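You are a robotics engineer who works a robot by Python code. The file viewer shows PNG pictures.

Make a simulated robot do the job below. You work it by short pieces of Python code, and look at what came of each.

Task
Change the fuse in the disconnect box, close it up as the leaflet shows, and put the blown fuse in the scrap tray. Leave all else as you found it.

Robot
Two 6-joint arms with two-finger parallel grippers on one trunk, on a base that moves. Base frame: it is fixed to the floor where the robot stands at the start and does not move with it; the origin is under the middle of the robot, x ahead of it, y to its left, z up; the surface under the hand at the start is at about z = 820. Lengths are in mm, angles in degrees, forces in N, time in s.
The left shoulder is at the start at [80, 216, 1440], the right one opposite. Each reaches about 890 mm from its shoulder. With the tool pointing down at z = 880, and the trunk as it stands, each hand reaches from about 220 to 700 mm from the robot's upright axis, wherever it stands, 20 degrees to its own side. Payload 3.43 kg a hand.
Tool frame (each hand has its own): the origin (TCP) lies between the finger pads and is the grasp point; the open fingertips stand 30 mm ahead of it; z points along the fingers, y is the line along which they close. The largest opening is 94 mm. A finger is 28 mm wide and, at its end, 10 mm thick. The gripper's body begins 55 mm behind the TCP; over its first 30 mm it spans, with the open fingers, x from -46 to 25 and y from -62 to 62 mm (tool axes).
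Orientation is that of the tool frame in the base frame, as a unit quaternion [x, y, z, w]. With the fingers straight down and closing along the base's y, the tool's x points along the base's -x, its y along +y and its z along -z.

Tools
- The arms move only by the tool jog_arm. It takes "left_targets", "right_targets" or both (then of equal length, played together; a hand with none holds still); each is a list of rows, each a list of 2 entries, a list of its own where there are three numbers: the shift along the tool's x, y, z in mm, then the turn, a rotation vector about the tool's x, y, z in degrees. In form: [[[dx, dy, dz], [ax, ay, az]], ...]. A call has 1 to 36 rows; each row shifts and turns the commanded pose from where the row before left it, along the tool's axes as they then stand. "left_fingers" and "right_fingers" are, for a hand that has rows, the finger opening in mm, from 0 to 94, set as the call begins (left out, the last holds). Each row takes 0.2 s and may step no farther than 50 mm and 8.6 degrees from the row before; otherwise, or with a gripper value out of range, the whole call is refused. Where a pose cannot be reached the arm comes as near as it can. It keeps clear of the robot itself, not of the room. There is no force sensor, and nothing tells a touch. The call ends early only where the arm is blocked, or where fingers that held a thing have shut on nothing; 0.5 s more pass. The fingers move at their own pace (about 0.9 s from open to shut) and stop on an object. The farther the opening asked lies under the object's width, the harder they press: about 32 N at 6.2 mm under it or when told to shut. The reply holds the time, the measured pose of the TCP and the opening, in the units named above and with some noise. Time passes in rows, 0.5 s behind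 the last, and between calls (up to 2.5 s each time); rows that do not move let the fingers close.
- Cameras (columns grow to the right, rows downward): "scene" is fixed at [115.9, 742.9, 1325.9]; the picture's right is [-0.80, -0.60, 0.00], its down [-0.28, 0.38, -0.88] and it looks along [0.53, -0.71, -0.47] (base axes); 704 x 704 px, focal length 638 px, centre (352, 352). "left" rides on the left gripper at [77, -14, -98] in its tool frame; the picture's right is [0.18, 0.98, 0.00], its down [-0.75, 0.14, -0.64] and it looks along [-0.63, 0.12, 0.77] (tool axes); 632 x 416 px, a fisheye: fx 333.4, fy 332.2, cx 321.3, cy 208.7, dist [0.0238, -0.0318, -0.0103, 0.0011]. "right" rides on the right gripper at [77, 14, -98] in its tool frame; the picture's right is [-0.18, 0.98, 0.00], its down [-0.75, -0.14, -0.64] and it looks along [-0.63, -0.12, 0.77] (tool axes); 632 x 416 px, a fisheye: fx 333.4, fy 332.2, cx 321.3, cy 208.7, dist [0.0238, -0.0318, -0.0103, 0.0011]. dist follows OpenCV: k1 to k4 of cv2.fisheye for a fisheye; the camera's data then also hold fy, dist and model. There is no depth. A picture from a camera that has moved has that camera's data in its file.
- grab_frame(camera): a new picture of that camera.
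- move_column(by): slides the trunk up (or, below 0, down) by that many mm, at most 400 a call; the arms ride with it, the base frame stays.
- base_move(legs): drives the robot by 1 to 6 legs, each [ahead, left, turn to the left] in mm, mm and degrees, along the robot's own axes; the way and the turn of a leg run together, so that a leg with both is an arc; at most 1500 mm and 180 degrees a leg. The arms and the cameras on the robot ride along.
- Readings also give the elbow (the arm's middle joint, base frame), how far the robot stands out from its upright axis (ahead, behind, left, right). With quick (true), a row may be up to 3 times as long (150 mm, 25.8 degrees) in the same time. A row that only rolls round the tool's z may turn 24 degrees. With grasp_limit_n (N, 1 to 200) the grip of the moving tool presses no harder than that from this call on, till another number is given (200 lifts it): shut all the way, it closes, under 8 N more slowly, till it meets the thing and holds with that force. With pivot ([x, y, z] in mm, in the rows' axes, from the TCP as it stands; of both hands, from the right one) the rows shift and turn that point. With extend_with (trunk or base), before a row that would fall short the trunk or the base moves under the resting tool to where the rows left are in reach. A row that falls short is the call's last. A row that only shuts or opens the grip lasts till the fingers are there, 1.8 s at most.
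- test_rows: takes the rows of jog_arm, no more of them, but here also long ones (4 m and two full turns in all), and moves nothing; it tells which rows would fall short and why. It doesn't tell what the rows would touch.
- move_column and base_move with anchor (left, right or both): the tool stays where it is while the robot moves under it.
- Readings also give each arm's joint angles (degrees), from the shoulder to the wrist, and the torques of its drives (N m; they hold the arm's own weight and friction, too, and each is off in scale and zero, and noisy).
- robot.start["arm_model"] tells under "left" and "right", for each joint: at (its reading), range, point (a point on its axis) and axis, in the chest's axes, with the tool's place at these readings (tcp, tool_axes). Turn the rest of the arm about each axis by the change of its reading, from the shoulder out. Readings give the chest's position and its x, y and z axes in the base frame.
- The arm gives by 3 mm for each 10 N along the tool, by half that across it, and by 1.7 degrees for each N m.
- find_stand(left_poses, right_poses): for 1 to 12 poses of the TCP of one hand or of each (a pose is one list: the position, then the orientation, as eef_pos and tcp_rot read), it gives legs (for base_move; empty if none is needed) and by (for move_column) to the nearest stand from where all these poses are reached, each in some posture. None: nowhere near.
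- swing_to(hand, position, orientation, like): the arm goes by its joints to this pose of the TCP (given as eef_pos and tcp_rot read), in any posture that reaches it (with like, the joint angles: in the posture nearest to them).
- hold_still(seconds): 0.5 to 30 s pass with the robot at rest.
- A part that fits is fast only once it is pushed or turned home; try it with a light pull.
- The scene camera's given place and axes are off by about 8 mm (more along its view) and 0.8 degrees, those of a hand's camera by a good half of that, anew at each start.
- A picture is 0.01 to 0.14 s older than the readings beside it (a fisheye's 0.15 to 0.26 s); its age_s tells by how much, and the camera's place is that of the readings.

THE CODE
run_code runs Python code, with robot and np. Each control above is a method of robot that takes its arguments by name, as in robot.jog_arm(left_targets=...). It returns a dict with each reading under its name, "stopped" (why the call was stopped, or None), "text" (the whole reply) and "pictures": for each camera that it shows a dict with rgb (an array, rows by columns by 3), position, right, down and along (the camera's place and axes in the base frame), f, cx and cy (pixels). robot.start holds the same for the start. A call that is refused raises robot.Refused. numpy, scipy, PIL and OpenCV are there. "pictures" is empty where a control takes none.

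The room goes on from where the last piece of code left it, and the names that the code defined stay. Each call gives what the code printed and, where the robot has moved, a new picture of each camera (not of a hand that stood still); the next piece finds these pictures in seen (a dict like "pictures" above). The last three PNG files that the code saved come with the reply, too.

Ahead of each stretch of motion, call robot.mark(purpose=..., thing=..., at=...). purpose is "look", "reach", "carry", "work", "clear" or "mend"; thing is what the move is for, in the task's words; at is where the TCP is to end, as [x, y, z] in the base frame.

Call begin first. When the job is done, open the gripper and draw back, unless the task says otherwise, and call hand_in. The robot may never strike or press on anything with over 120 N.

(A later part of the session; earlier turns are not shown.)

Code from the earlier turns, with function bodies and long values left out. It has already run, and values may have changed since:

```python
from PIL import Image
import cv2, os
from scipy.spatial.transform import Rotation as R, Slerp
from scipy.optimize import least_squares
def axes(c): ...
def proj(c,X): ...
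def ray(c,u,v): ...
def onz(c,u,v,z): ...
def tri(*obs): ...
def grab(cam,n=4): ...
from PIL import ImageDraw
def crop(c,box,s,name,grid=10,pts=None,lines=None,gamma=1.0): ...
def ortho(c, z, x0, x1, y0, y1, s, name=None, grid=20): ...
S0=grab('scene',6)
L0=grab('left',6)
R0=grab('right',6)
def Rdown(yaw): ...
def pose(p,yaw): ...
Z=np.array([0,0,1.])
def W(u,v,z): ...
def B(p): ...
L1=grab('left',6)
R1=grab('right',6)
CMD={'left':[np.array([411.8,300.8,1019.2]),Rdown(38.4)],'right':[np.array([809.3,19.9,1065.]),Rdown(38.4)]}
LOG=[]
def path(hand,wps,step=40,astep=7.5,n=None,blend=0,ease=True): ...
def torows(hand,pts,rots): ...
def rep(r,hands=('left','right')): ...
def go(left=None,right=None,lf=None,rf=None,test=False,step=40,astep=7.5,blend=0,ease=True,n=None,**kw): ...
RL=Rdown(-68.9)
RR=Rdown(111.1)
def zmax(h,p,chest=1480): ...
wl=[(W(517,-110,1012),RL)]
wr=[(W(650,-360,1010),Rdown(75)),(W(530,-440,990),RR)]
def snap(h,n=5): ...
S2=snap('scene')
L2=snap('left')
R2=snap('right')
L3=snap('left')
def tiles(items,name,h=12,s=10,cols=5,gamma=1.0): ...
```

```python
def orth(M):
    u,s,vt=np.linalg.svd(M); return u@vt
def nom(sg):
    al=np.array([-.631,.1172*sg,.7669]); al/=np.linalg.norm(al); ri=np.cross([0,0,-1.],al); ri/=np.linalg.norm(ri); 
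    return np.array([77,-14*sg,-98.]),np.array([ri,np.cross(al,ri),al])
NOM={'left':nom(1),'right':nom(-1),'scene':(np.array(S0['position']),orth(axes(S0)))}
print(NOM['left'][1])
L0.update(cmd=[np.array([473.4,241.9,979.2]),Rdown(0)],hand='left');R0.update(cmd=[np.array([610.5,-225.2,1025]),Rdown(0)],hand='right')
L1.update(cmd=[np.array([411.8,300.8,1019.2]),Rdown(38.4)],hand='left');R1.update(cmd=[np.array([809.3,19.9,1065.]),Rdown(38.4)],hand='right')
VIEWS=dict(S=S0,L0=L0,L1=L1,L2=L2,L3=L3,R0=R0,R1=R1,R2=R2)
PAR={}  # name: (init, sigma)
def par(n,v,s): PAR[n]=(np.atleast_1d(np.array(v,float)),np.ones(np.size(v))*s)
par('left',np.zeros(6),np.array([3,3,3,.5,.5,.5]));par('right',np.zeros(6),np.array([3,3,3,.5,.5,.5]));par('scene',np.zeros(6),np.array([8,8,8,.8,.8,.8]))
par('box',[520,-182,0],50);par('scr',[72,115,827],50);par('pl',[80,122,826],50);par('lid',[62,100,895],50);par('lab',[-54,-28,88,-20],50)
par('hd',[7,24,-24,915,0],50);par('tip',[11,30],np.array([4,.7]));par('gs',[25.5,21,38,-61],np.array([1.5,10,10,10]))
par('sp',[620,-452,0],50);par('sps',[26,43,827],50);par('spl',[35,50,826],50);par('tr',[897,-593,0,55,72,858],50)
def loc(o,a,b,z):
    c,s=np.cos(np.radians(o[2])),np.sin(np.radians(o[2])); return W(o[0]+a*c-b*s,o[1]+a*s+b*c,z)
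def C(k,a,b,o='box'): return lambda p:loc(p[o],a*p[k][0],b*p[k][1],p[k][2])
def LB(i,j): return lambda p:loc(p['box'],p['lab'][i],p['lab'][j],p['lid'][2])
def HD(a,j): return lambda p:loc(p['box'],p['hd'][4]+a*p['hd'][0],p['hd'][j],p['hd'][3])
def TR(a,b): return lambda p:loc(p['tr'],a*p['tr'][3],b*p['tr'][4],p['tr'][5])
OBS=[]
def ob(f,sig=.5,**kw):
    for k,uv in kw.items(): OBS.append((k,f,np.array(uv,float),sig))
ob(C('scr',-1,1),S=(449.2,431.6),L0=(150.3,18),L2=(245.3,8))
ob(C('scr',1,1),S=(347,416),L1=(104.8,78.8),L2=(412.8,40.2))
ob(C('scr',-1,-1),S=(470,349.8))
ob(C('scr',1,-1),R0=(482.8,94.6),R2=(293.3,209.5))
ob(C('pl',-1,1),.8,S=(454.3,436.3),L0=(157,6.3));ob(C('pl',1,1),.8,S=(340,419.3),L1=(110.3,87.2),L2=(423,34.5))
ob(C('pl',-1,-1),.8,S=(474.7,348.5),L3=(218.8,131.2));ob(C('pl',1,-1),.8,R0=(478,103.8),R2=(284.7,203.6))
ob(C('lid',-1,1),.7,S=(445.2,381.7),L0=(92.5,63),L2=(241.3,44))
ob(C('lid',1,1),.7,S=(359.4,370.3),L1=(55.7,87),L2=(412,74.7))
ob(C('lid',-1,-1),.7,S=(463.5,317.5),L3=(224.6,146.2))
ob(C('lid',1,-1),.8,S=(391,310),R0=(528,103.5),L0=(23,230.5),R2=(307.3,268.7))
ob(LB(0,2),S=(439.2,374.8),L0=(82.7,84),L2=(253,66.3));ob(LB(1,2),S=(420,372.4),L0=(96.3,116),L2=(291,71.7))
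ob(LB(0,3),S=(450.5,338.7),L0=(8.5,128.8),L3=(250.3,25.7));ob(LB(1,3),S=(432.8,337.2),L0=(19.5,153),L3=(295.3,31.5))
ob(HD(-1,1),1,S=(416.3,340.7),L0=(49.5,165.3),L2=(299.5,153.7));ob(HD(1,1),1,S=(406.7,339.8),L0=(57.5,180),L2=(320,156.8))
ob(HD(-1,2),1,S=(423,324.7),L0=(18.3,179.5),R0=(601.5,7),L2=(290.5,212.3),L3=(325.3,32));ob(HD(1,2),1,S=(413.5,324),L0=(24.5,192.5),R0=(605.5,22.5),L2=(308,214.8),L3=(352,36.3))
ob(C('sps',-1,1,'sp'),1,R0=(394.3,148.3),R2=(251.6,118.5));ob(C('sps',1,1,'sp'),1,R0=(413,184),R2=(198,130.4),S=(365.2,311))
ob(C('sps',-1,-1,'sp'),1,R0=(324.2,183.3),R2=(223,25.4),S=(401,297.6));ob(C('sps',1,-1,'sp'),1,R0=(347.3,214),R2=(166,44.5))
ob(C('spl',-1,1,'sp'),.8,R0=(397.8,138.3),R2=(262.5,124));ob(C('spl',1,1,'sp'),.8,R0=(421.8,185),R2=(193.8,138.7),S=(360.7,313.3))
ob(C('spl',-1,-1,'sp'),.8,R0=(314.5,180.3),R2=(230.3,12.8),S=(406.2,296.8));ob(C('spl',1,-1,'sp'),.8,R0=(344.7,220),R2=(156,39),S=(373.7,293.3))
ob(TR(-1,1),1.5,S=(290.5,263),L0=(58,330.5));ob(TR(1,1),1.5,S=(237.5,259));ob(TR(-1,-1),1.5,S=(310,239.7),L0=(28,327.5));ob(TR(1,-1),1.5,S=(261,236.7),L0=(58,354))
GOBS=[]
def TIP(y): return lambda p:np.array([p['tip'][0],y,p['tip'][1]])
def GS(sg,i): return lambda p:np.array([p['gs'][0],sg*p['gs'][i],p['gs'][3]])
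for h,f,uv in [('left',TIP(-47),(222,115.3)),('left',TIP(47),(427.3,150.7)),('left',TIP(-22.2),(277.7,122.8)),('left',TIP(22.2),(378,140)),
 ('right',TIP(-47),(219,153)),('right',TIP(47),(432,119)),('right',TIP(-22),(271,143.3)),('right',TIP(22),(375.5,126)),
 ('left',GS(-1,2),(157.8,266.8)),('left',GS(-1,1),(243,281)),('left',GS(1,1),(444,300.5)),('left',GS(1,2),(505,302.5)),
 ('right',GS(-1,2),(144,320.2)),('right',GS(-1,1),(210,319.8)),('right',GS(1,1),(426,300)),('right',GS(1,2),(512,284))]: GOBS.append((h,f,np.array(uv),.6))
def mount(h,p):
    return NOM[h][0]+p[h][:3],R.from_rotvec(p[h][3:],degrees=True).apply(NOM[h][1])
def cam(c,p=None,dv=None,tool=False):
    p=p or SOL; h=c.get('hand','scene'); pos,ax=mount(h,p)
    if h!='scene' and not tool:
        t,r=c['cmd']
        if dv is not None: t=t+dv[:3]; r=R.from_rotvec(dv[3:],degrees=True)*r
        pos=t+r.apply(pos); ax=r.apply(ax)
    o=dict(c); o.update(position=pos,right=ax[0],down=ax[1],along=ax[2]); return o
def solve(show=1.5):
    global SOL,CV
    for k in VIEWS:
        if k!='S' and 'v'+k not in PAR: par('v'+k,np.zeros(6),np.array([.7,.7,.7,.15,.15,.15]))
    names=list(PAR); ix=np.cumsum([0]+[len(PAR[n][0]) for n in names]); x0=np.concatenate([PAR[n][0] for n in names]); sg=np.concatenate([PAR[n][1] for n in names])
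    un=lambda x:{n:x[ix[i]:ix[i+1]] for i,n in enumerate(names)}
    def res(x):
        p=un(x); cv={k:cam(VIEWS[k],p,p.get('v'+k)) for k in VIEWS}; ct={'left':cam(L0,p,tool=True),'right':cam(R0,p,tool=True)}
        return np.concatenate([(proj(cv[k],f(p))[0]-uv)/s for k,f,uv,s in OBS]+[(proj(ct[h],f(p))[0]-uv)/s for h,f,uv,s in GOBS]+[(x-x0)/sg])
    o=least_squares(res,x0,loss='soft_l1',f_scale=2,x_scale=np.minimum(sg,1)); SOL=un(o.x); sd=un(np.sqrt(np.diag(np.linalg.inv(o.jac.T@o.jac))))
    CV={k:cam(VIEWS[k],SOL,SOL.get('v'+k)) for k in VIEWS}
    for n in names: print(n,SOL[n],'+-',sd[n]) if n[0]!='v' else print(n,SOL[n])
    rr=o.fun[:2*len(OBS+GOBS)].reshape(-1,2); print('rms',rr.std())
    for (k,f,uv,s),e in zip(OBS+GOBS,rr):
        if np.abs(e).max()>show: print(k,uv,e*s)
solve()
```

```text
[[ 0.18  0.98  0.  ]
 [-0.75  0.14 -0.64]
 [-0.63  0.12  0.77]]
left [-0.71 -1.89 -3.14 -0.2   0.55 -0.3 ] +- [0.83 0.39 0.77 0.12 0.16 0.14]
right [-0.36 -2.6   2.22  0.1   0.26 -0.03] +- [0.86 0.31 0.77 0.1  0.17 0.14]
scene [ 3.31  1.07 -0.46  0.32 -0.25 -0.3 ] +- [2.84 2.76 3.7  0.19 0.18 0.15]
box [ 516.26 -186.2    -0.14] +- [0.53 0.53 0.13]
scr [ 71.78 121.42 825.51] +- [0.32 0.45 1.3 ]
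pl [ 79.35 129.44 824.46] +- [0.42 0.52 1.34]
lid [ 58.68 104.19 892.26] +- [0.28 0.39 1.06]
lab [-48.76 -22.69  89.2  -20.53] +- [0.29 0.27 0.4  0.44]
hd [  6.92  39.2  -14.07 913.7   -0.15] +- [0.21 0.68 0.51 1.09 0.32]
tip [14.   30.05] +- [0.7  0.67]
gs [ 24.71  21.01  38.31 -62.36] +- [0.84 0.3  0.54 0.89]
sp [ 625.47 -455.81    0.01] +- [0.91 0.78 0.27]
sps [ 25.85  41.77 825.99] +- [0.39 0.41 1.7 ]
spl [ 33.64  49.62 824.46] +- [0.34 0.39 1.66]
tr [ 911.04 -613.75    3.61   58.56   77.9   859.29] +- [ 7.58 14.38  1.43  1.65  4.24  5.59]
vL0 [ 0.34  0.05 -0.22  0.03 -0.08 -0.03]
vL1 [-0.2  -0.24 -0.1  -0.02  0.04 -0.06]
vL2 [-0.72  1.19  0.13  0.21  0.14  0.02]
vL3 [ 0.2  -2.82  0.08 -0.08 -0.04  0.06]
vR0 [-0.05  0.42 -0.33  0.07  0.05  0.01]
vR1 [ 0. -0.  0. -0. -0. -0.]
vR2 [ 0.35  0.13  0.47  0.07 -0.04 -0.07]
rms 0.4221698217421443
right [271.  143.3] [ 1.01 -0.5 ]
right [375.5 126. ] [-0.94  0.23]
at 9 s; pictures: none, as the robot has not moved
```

```python
AM=robot.start['arm_model']
def fk(h,q,chest=(191.2,-182.4,1479.8),hd=38.38):
    m=AM[h]; p=np.array(m['tcp'],float); r=R.from_matrix(orth(np.array(m['tool_axes']).T))
    for i in range(6,-1,-1):
        if i==2: continue
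        rr=R.from_rotvec(np.array(m['axis'][i])*(q[i]-m['at'][i]),degrees=True); o=np.array(m['point'][i]); p=o+rr.apply(p-o); r=rr*r
    rb=R.from_euler('z',hd,degrees=True); return np.array(chest)+rb.apply(p),rb*r
for r,cm in LOG:
    for h in cm:
        p,ro=fk(h,r[h+'_joint angles']); print(h,'fk-cmd',B(p-cm[h][0]),B((ro*cm[h][1].inv()).as_rotvec(degrees=True)),'read-cmd',B(r[h+'_eef_pos']-cm[h][0]),r['robot x, y, heading'])
def camtcp(c,h):
    ro=R.from_matrix(orth(axes(c).T@NOM[h][1])); return c['position']-ro.apply(NOM[h][0]),ro
for k,c in VIEWS.items():
    if k!='S':
        p,ro=camtcp(c,c['hand']); print(k,B(p-c['cmd'][0]),B((ro*c['cmd'][1].inv()).as_rotvec(degrees=True)),B(SOL['v'+k][:3]))
c=grab('left',1); print(B(camtcp(c,'left')[0]-CMD['left'][0]), B(camtcp(seen['left'],'left')[0]-CMD['left'][0]))
print(cv2.phaseCorrelate(c['rgb'][0:120,220:440,0].astype(float),L3['rgb'][0:120,220:440,0].astype(float)))
def T(**kw):
    X,e=tri(*[(CV[k],*uv) for k,uv in kw.items()]); print(B(X),e); return B(X)
T(S=(432.5,294.5),R0=(558,33),L3=(297,166));T(S=(421,293.5),R0=(563,55),L3=(329.5,170));T(S=(429,304),R0=(592,20),L3=(308,102));T(S=(416.7,303),R0=(597.5,41.5),L3=(344.5,107))
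T(S=(436,319.5),L3=(286.5,82));T(S=(407.5,316.5),L3=(364,94.5));T(S=(412,306.7),L3=(351.5,156.5),R0=(547,62.5))
```

```text
left fk-cmd [-0.95  0.33  0.59] [-0.15 -0.29  0.05] read-cmd [-1.59 -0.13  0.4 ] [191.8, -183.1, 38.4]
right fk-cmd [-1.11 -0.74 -0.04] [ 0.1  -0.02  0.01] read-cmd [-1.57 -1.11 -0.5 ] [191.8, -183.1, 38.4]
left fk-cmd [-1.38 -3.66  1.32] [-0.15 -0.28  0.09] read-cmd [-0.31 -3.89  0.5 ] [191.7, -183.1, 38.4]
right fk-cmd [-0.46 -0.63 -0.1 ] [ 0.01 -0.02 -0.23] read-cmd [ 0.58 -0.54  0.9 ] [191.7, -183.1, 38.4]
L0 [-0.02  0.52 -2.2 ] [-0.02  0.01  0.  ] [ 0.34 -0.08 -0.22]
L1 [ 0.32  0.57 -3.5 ] [-0.03 -0.02  0.09] [-0.28 -0.15 -0.1 ]
L2 [-2.43  0.62 -1.36] [-0.14 -0.24  0.09] [-0.25  1.37  0.13]
L3 [-1.59 -2.09 -0.34] [-0.17 -0.13  0.14] [-0.83 -2.7   0.08]
R0 [ 1.96  0.66 -0.29] [ 0.03 -0.02 -0.1 ] [ 0.1   0.41 -0.33]
R1 [1.77 1.72 0.15] [ 0.02  0.04 -0.1 ] [ 0. -0.  0.]
R2 [-0.7  -0.47 -0.67] [ 0.15 -0.1  -0.12] [ 0.37 -0.    0.47]
[-1.59 -2.09 -0.34] [-1.59 -2.09 -0.34]
((0.48527636166888044, -0.004190549993872139), 0.9952746423833102)
[ 507.2  -270.81  934.41] [array([-0.2, -0.2]), array([-0.4, -0.5]), array([-0. , -0.3])]
[ 524.84 -270.62  933.74] [array([0.1, 0.1]), array([0.3, 1. ]), array([-0.9, -0.3])]
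[ 506.89 -233.68  933.77] [array([-0.5, -0. ]), array([-0.2, -1. ]), array([-0.1,  0.7])]
[ 524.95 -232.87  933.47] [array([-0.1,  0.1]), array([0.2, 0.2]), array([-0.4,  0.3])]
[ 494.02 -232.71  909.77] [array([-0.,  0.]), array([-0.,  0.])]
[ 537.91 -231.79  910.03] [array([0.1, 0. ]), array([0.2, 0. ])]
[ 539.06 -272.45  909.43] [array([-0.2, -0.3]), array([-2. , -1.8]), array([-0.1,  1.5])]
at 9 s; pictures: none, as the robot has not moved
```

```python
def rep(r,hands=('left','right')):
    print('t',r['clock'],'stopped',r['stopped'],'chest',r['chest position'],r['trunk travel left (down, up)'])
    cz=1507.8-r['trunk travel left (down, up)'][1]
    for h in hands:
        p,ro=fk(h,r[h+'_joint angles'],(191.2,-182.4,cz))
        e=np.array(r[h+'_eef_pos'])-CMD[h][0]; er=(R.from_quat(r[h+'_tcp_rot'])*CMD[h][1].inv()).as_rotvec(degrees=True)
        print(h,'cmd',B(CMD[h][0]),'err',B(e),'fkerr',B(p-CMD[h][0]),'rot',B(er),'open',r[h+'_opening'],'\n   q',r[h+'_joint angles'],'tq',r[h+'_joint torques'])
def snap(h,n=4):
    c=grab(h,n)
    if h!='scene':
        r=LOG[-1][0]; p,ro=fk(h,r[h+'_joint angles'],(191.2,-182.4,1507.8-r['trunk travel left (down, up)'][1])); p2,r2=camtcp(c,h)
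        c['cmd']=[.6*p+.2*p2+.2*np.array(r[h+'_eef_pos']),R.concatenate([ro,r2,R.from_quat(r[h+'_tcp_rot'])]).mean()]; c['hand']=h; c['aim']=list(CMD[h])
        print(h,'at',B(c['cmd'][0]))
    return cam(c)
PL=W(517,-252,943)
robot.mark(purpose='reach',thing='service plug',at=PL.tolist())
r=go(left=[(PL,RL)],step=20)
L4=snap('left'); S4=snap('scene')
def boxl(u0,u1,v0,v1,z): return [(W(u0,v0,z),W(u1,v0,z)),(W(u1,v0,z),W(u1,v1,z)),(W(u1,v1,z),W(u0,v1,z)),(W(u0,v1,z),W(u0,v0,z))]
crop(L4,(200,20,460,280),4,'a.png',lines=boxl(507.1,525,-270.7,-233.3,934)+boxl(494,538,-272.5,-232.3,910)); crop(S4,(370,240,490,360),7,'b.png')
```

```text
t 10.0 stopped None chest [191.1, -182.0, 1479.4] [-812.0, 28.0]
left cmd [ 517. -252.  943.] err [-0.81 -0.56  1.7 ] fkerr [-0.37 -0.02  0.87] rot [-0.19 -0.13  0.09] open 44.2 
   q [-49.0, 16.9, 0.0, 80.6, 0.1, -97.4, -58.1] tq [-0.37, 13.49, -0.21, 6.34, 0.07, 0.04, 0.0]
right cmd [ 530. -440.  990.] err [ 0.32 -0.66  0.9 ] fkerr [-0.43 -0.15 -0.1 ] rot [ 0.06 -0.09 -0.16] open 44.0 
   q [21.2, -11.0, 0.0, 121.7, 0.0, -110.7, -93.8] tq [0.62, 3.91, -0.28, 6.63, -0.03, -0.1, 0.03]
left at [ 516.66 -252.06  943.98]
at 10 s; pictures: scene, left, a.png, b.png
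```

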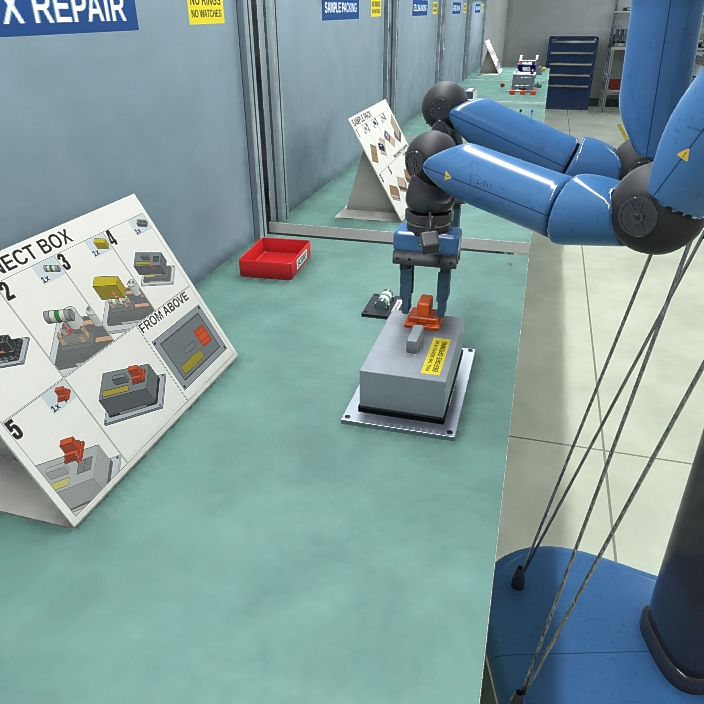

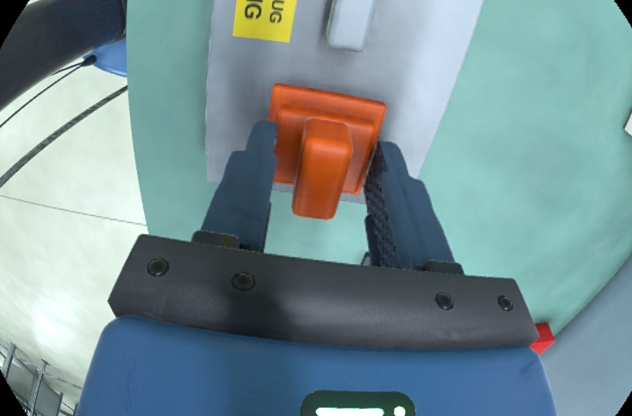

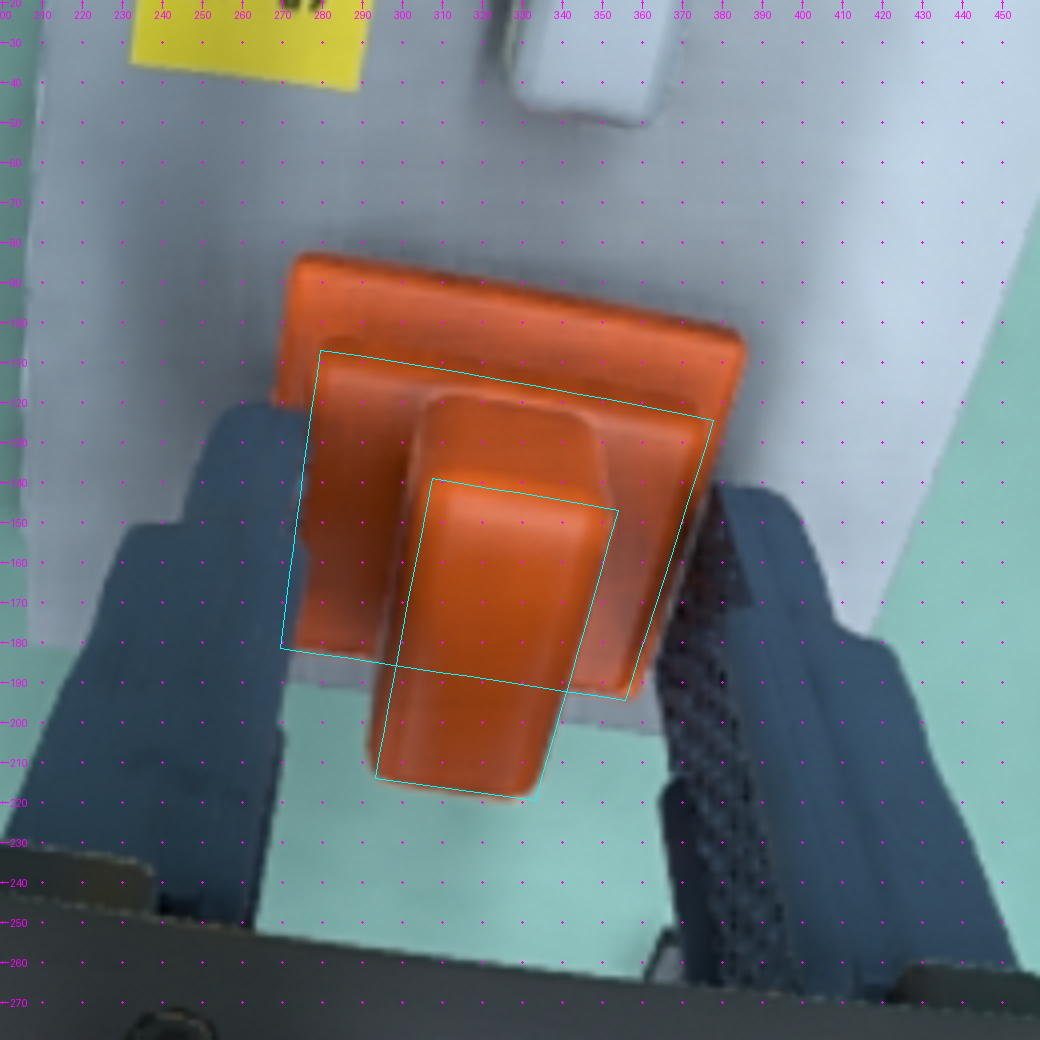

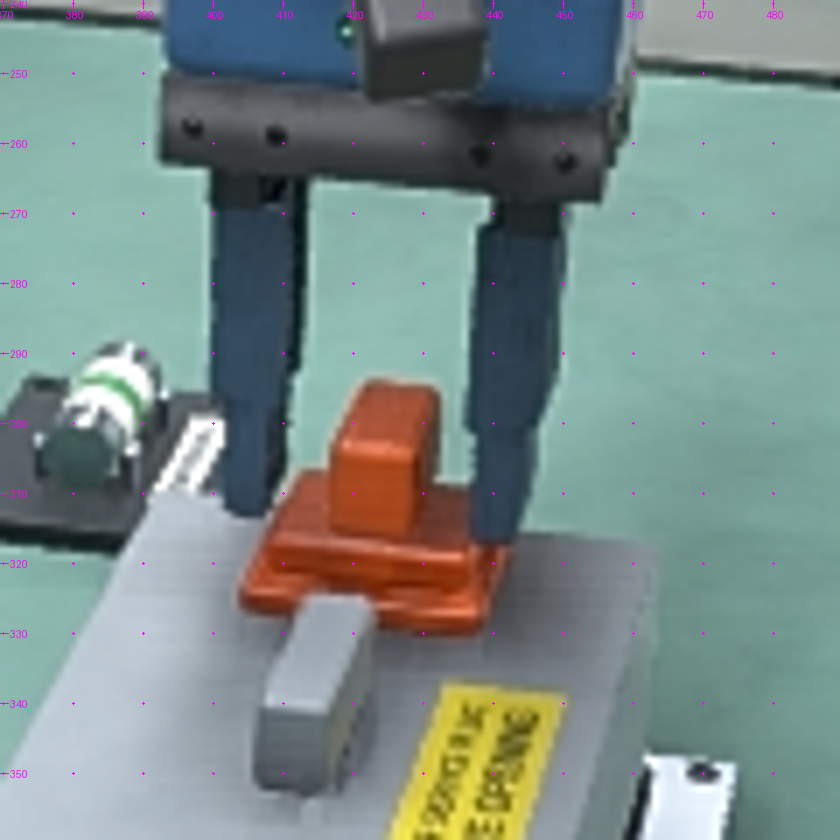

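```python
def grip(h,w,**kw):
    r=robot.jog_arm(**{h+'_targets':[[[0,0,0],[0,0,0]]],h+'_fingers':w},**kw); LOG.append((r,{k:list(CMD[k]) for k in CMD})); rep(r,[h]); return r
robot.mark(purpose='reach',thing='service plug',at=PL.tolist())
rg=grip('left',0)
L5=snap('left'); S5=snap('scene')
robot.mark(purpose='work',thing='service plug',at=(PL+45*Z).tolist())
r=go(left=[(PL+45*Z,RL)],step=8)
L6=snap('left'); S6=snap('scene')
def side(items,name):
    ims=[]
    for it in items:
        crop(it[0],it[1],it[2],'/tmp/t.bmp',**(it[3] if len(it)>3 else {})); ims.append(Image.open('/tmp/t.bmp').copy())
    o=Image.new('RGB',(sum(i.width+4 for i in ims),max(i.height for i in ims))); x=0
    for i in ims: o.paste(i,(x,0)); x+=i.width+4
    o.save(name)
side([(L5,(240,50,410,250),4),(L6,(240,50,410,250),4)],'a.png'); side([(S5,(380,230,480,360),6),(S6,(380,230,480,360),6)],'b.png')
```

```text
t 11.0 stopped None chest [191.8, -181.6, 1480.5] [-812.0, 28.0]
left cmd [ 517. -252.  943.] err [-1.92 -1.2   1.6 ] fkerr [-0.17 -0.56  1.37] rot [-0.13  0.19 -0.07] open 19.3 
   q [-49.0, 17.1, 0.0, 80.4, 0.2, -97.6, -58.2] tq [0.76, 15.07, -0.21, 6.78, -0.33, 0.64, -0.03]
left at [ 516.07 -252.35  944.07]
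t 13.0 stopped None chest [191.7, -182.6, 1479.8] [-812.0, 28.0]
left cmd [ 517. -252.  988.] err [2.02 0.39 0.1 ] fkerr [ 1.41 -0.17  0.12] rot [-0.19 -0.13  0.09] open 19.3 
   q [-48.9, 17.7, 0.0, 87.4, 0.1, -104.9, -58.3] tq [-0.13, 14.84, -0.09, 7.82, 0.01, -0.13, -0.02]
right cmd [ 530. -440.  990.] err [ 0.77 -0.62  0.8 ] fkerr [-0.46 -0.63 -0.1 ] rot [ 0.06 -0.09 -0.16] open 44.0 
   q [21.3, -11.0, 0.0, 121.7, 0.0, -110.7, -93.8] tq [0.74, 4.39, 0.01, 6.83, -0.05, -0.05, 0.0]
left at [ 518.5  -251.67  987.61]
at 13 s; pictures: scene, left, a.png, b.png
```

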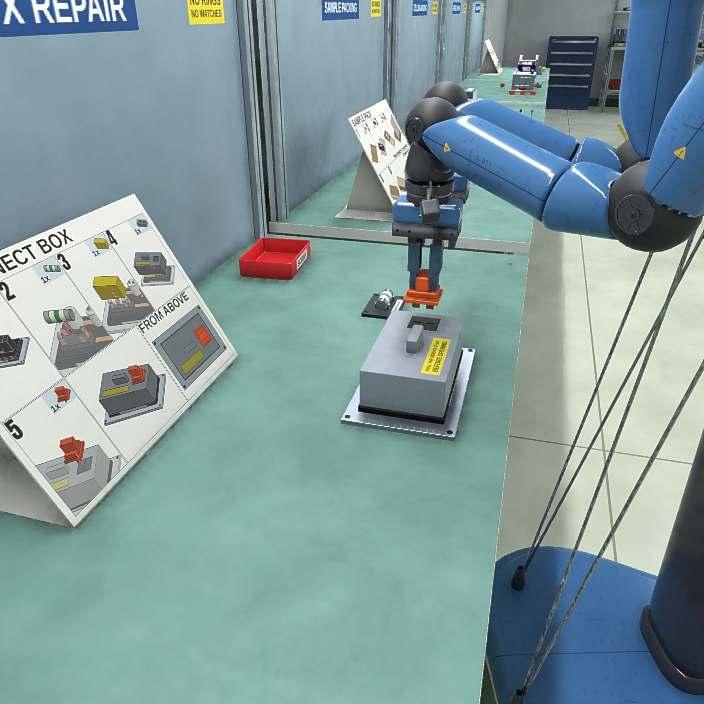

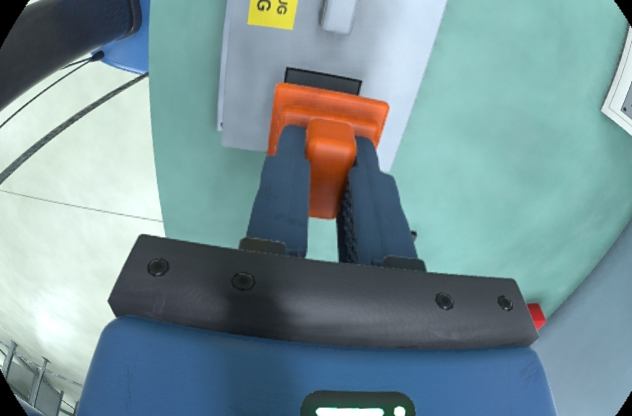

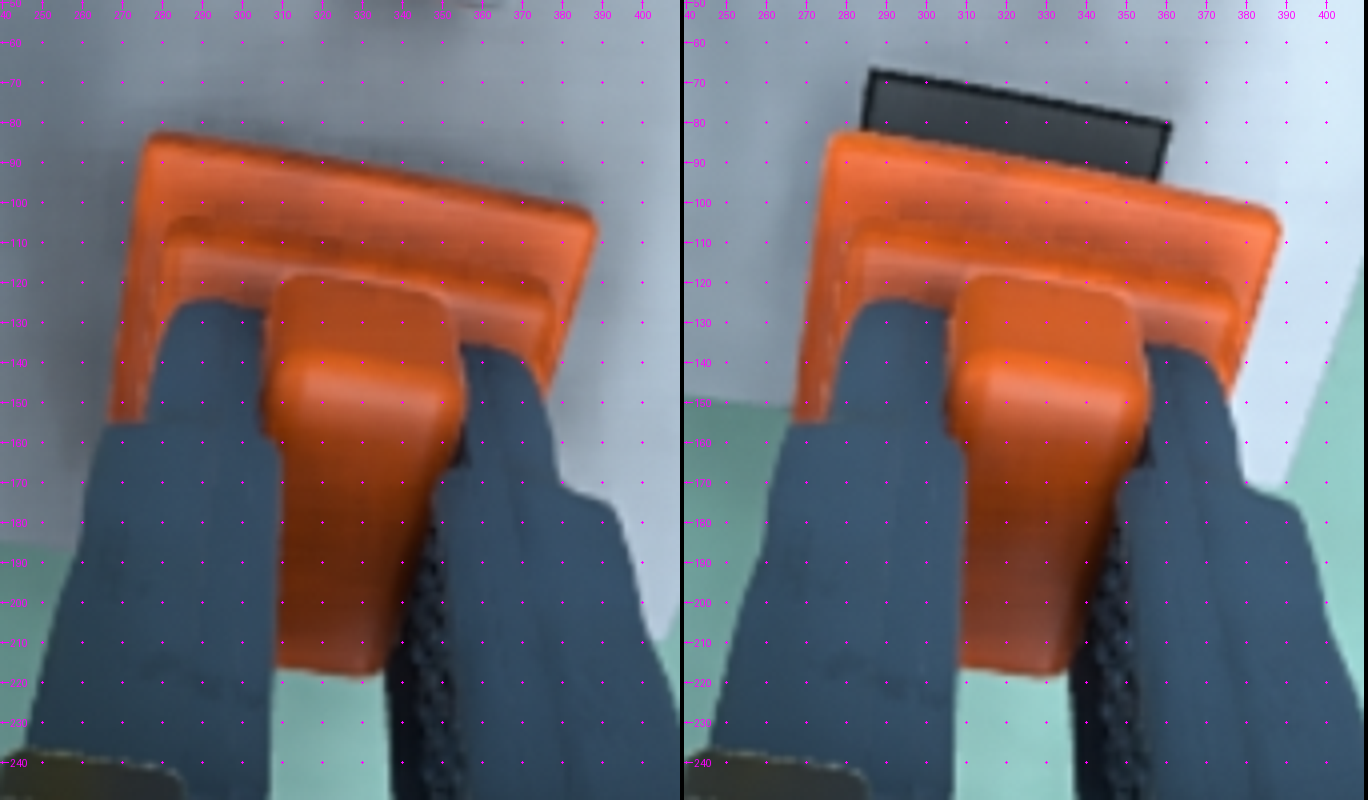

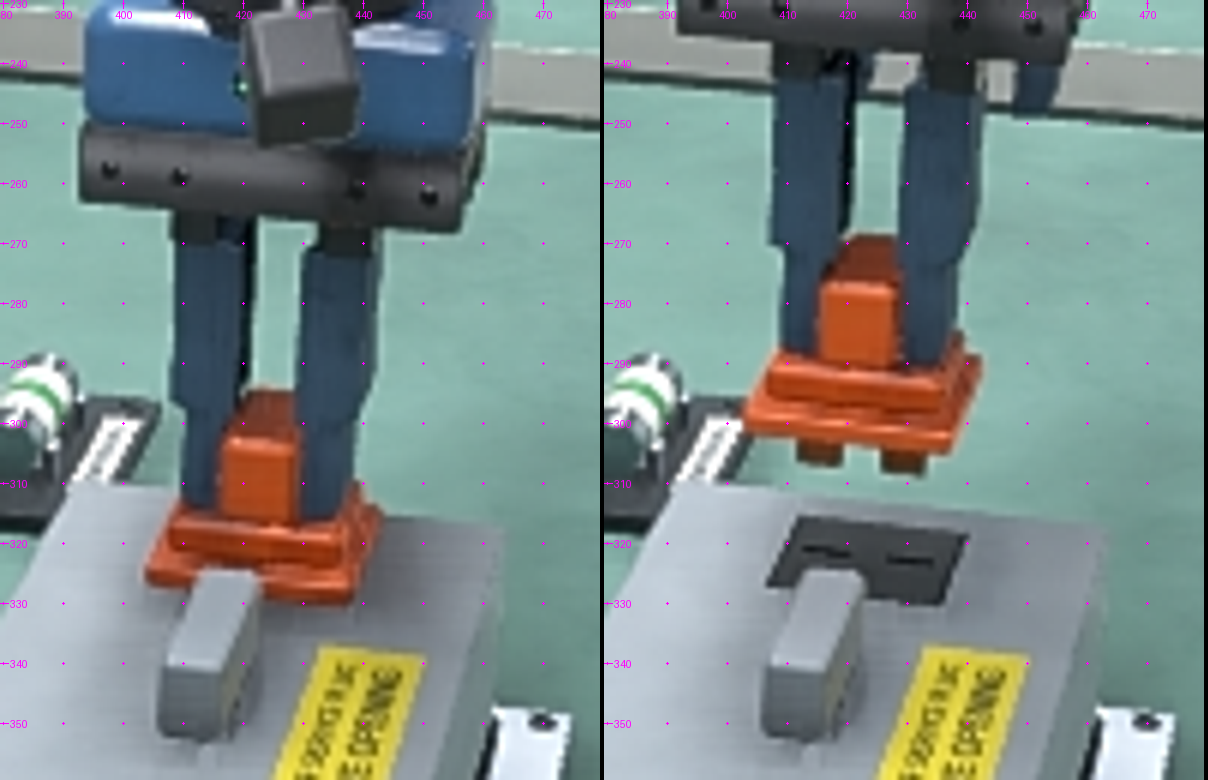

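```python
PARK=W(680,150,1070)
wl=[(W(535,-235,1020),RL),(PARK,RL)]; wr=[(W(516.3,-176,968),RR)]
t=go(left=wl,right=wr,test=True,blend=.7)
if 'every row' in t['text']:
    robot.mark(purpose='reach',thing='lid of the disconnect box',at=wr[-1][0].tolist())
    r=go(left=wl,right=wr,blend=.7,rf=40)
    R3=snap('right'); S7=snap('scene')
    crop(R3,(180,0,460,270),4,'a.png',lines=boxl(509.2,523.1,-200.3,-147,913.7)+boxl(457.6,575,-290.4,-82,892.3))
```

```text
13 every row is in reach
t 16.1 stopped None chest [191.7, -183.0, 1479.8] [-812.0, 28.0]
left cmd [ 680.  150. 1070.] err [ 0.95 -0.3  -1.3 ] fkerr [ 0.69 -0.99 -1.73] rot [-0.12 -0.22  0.09] open 19.3 
   q [-1.3, 40.1, 0.0, 64.9, 0.2, -105.0, -105.9] tq [-0.33, 20.8, -0.24, 8.08, -0.07, -0.05, -0.01]
right cmd [ 516.3 -176.   968. ] err [ 0.54 -0.71 -0.2 ] fkerr [-0.39 -0.16 -0.85] rot [ 0.06 -0.09 -0.16] open 39.7 
   q [-25.7, 1.2, 0.0, 105.1, 0.0, -106.4, -46.9] tq [0.53, 7.52, -0.09, 6.77, 0.01, -0.01, -0.02]
right at [ 516.42 -176.19  967.2 ]
at 16 s; pictures: scene, right, left, a.png
```

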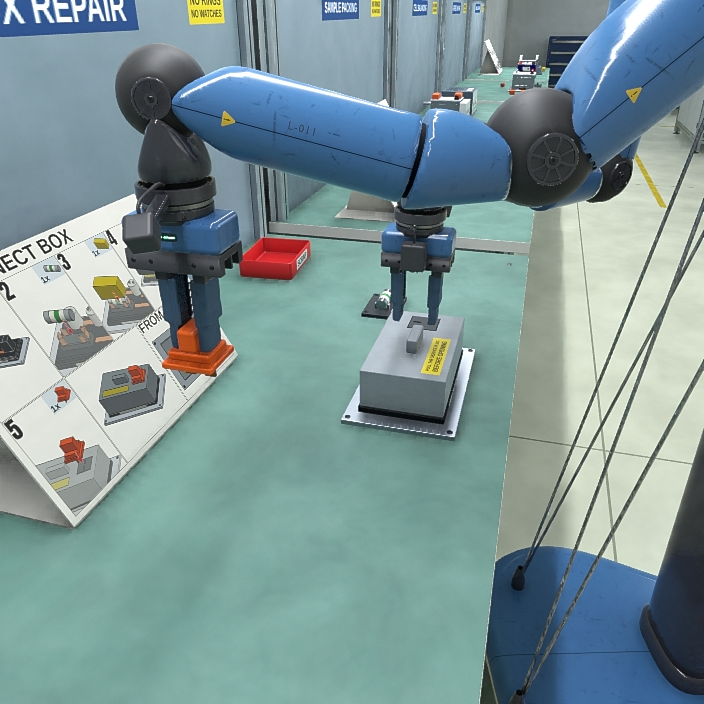

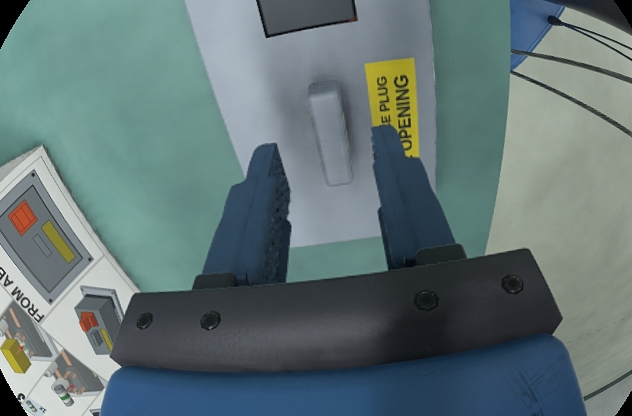

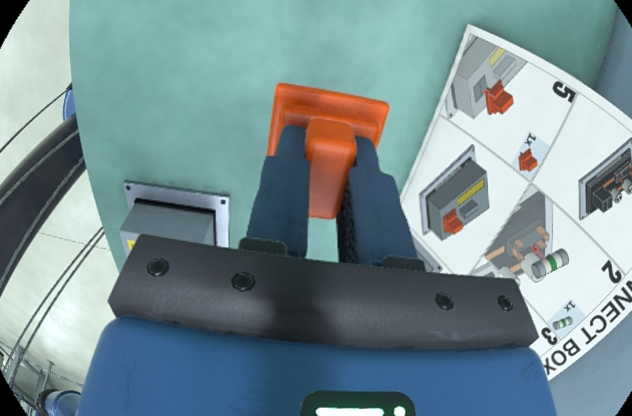

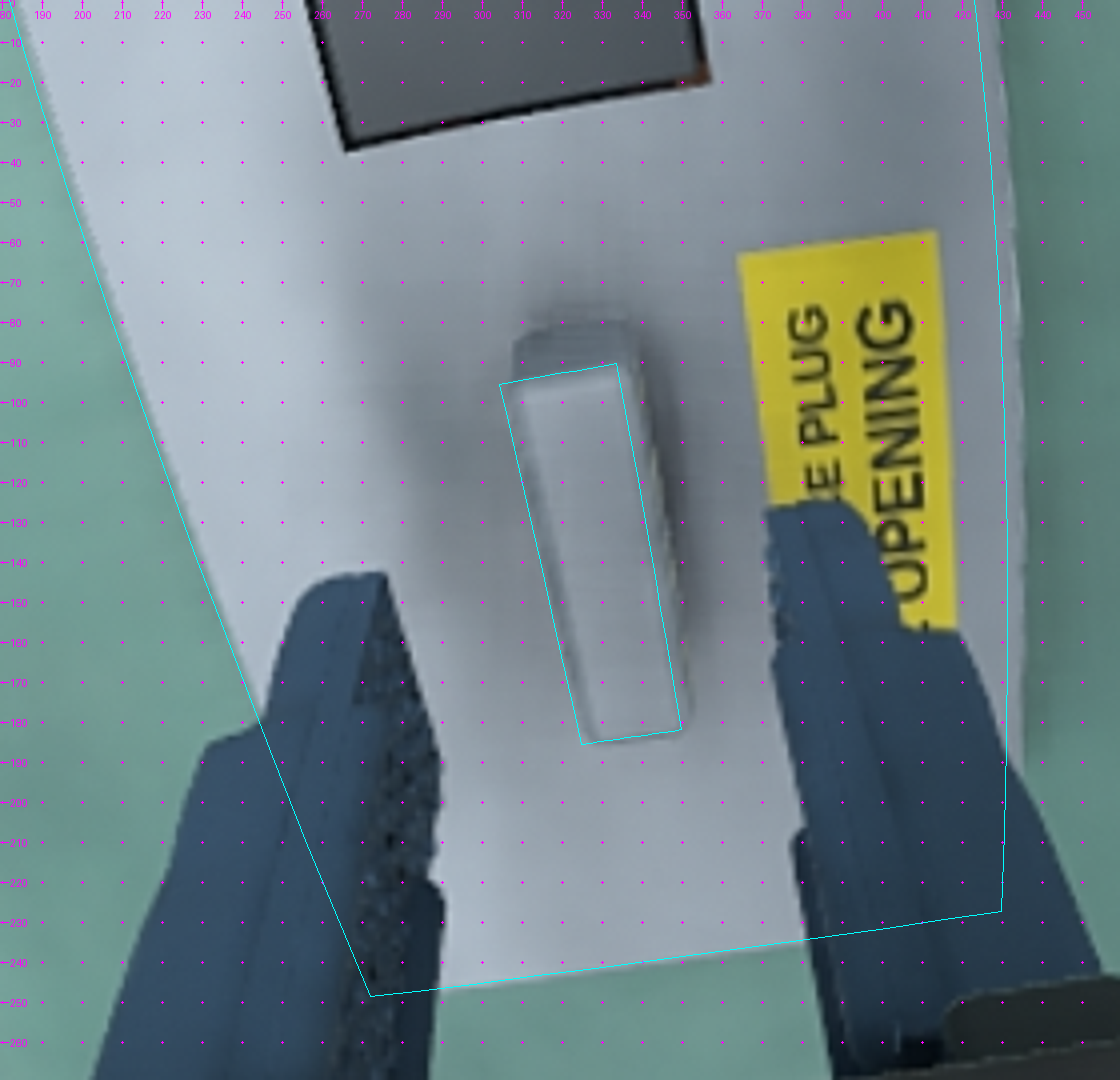

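```python
L7=snap('left')
VIEWS.update(R3=R3,L4=L4,L6=L6)
par('win',[22,-44,-88],50)
def WN(a,j): return lambda p:loc(p['box'],a*p['win'][0],p['win'][j],p['lid'][2])
ob(LB(0,3),R3=(413.7,57),L4=(232,35.3));ob(LB(1,3),R3=(363.8,63),L4=(289,42.3))
ob(WN(-1,1),R3=(357.3,20.2),L6=(285.8,66.2),S=(435.7,330.2));ob(WN(1,1),R3=(265.5,37.6),L6=(361.8,80.2),S=(406.3,327))
ob(WN(-1,2),S=(440.3,318.5));ob(WN(1,2),S=(411.8,315.2))
solve()
print(B(CV['R3']['position']-cam(R3)['position']))
Image.fromarray(L7['rgb'][10:390,390:632]).rotate(105,expand=True,resample=Image.BICUBIC).resize((1300,1000),Image.BICUBIC).save('a.png')
```

```text
left at [ 680.86  149.4  1068.05]
left [-0.01 -2.01 -3.11 -0.23  0.52 -0.34] +- [0.62 0.36 0.77 0.11 0.15 0.12]
right [ 0.36 -2.5   2.29  0.13  0.21 -0.  ] +- [0.63 0.28 0.77 0.09 0.16 0.13]
scene [ 1.91  1.04  0.58  0.35 -0.23 -0.24] +- [2.72 2.71 3.64 0.18 0.18 0.14]
box [ 515.88 -186.07   -0.11] +- [0.37 0.41 0.12]
scr [ 71.88 121.45 825.44] +- [0.32 0.44 1.28]
pl [ 79.44 129.51 824.44] +- [0.42 0.5  1.32]
lid [ 58.72 104.29 892.45] +- [0.28 0.37 1.04]
lab [-48.99 -22.85  89.34 -20.54] +- [0.25 0.21 0.39 0.37]
hd [  6.93  39.24 -14.09 913.79  -0.25] +- [0.21 0.67 0.48 1.08 0.3 ]
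tip [14.63 30.05] +- [0.48 0.67]
gs [ 25.18  21.1   38.47 -62.2 ] +- [0.73 0.29 0.51 0.87]
sp [ 625.45 -455.88    0.  ] +- [0.82 0.71 0.27]
sps [ 25.9   41.85 825.66] +- [0.38 0.41 1.64]
spl [ 33.71  49.71 824.12] +- [0.33 0.37 1.6 ]
tr [ 911.54 -614.05    3.67   58.64   78.03  858.98] +- [ 7.5  14.11  1.42  1.65  4.22  5.51]
vL0 [ 0.27  0.06 -0.11  0.01 -0.08 -0.03]
vL1 [-0.19 -0.12 -0.11 -0.01  0.04 -0.04]
vL2 [-1.09  0.76  0.35  0.18  0.14  0.02]
vL3 [-0.02 -3.46  0.18 -0.08 -0.01  0.08]
vR0 [-0.01  0.45 -0.25  0.09  0.04  0.01]
vR1 [-0.  0.  0. -0.  0.  0.]
vR2 [ 0.06  0.23  0.59  0.09 -0.01 -0.03]
win [ 23.07 -43.49 -89.25] +- [0.16 0.43 1.53]
vR3 [ 0.93 -0.12 -0.46  0.01 -0.05 -0.04]
vL4 [ 0.26 -0.08 -0.02 -0.   -0.01 -0.01]
vL6 [-0.31  0.23 -0.14  0.01  0.02  0.01]
rms 0.4171939848142996
right [271.  143.3] [ 1.02 -0.5 ]
right [375.5 126. ] [-0.94  0.21]
[ 0.7  -0.42 -0.46]
at 16 s; pictures: a.png
```

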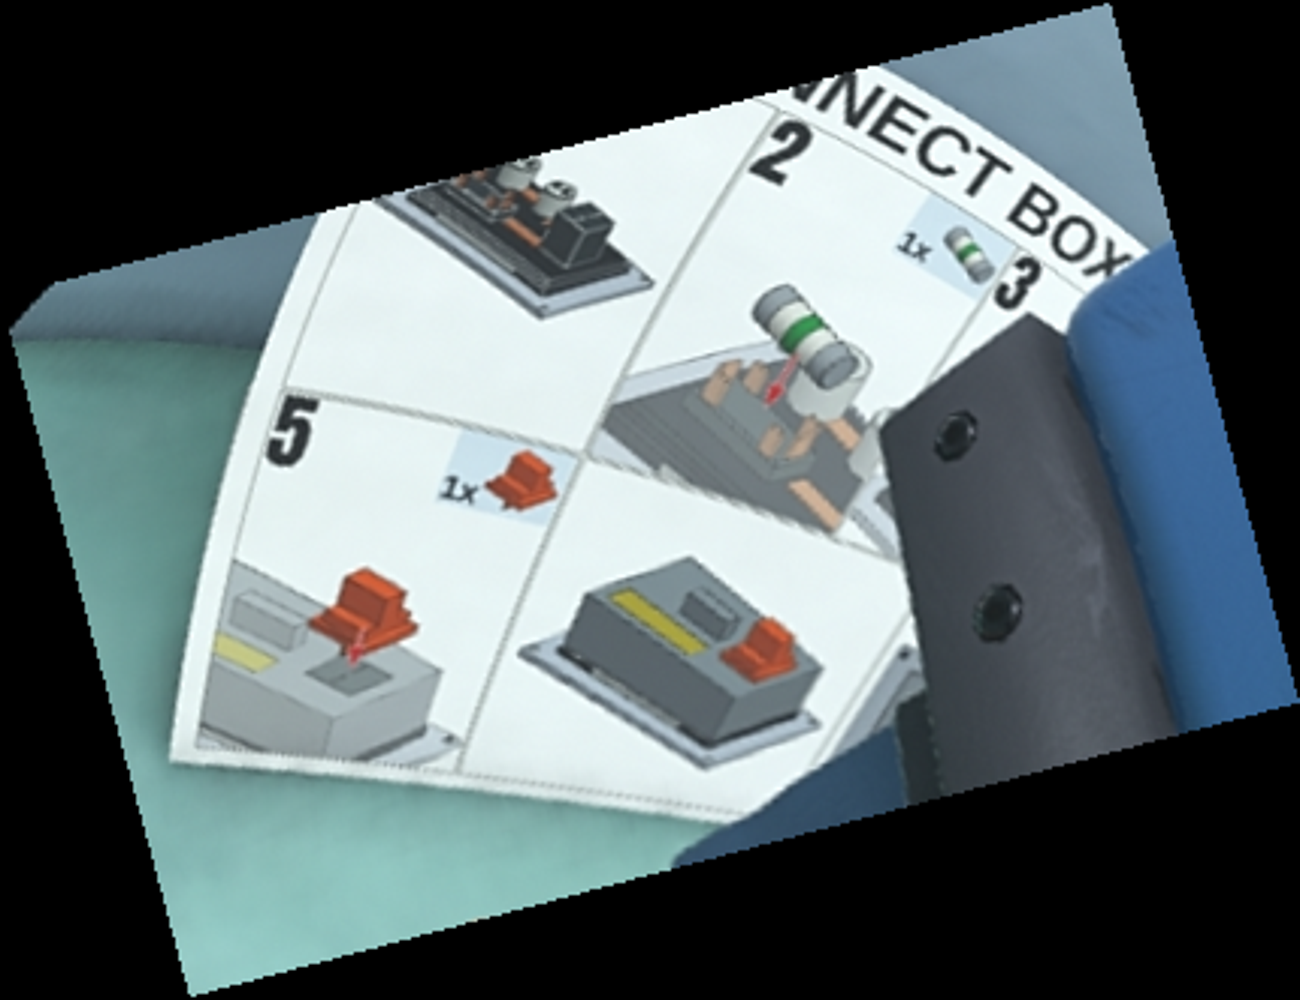

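```python
LD=W(515.2,-179,926.5)
robot.mark(purpose='reach',thing='lid of the disconnect box',at=LD.tolist())
r=go(right=[(LD,RR)],step=18)
R4=snap('right')
rg2=grip('right',0)
R5=snap('right'); S8=snap('scene'); L8=snap('left')
side([(R4,(240,0,440,260),3.5),(R5,(240,0,440,260),3.5)],'a.png'); side([(S7,(335,285,485,445),4.5),(S8,(335,285,485,445),4.5)],'b.png')
```

```text
t 17.3 stopped None chest [191.7, -182.4, 1479.8] [-812.0, 28.0]
left cmd [ 680.  150. 1070.] err [ 0.98 -0.21 -1.8 ] fkerr [ 0.27 -1.11 -2.19] rot [-0.19 -0.13  0.09] open 19.3 
   q [-1.3, 40.0, 0.0, 65.0, 0.2, -105.0, -105.8] tq [0.05, 21.45, -0.14, 7.8, 0.01, -0.1, 0.01]
right cmd [ 515.2 -179.   926.5] err [ 1.95  0.88 -0.9 ] fkerr [0.74 0.29 0.  ] rot [ 0.06 -0.09 -0.16] open 39.7 
   q [-25.4, 0.2, 0.0, 98.9, 0.0, -99.1, -47.2] tq [1.53, 7.23, -0.12, 7.0, -0.06, -0.08, -0.06]
right at [ 516.25 -178.44  926.08]
t 18.4 stopped None chest [191.7, -182.5, 1479.8] [-812.0, 28.0]
right cmd [ 515.2 -179.   926.5] err [ 0.61 -0.1   0.5 ] fkerr [0.48 0.53 0.56] rot [ 0.03  0.16 -0.16] open 15.8 
   q [-25.4, 0.2, 0.0, 99.0, 0.1, -99.2, -47.3] tq [0.53, 8.29, 0.07, 7.0, -0.13, -0.01, -0.03]
right at [ 515.59 -178.52  927.01]
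left at [ 680.6   149.31 1067.62]
at 18 s; pictures: scene, right, a.png, b.png
```

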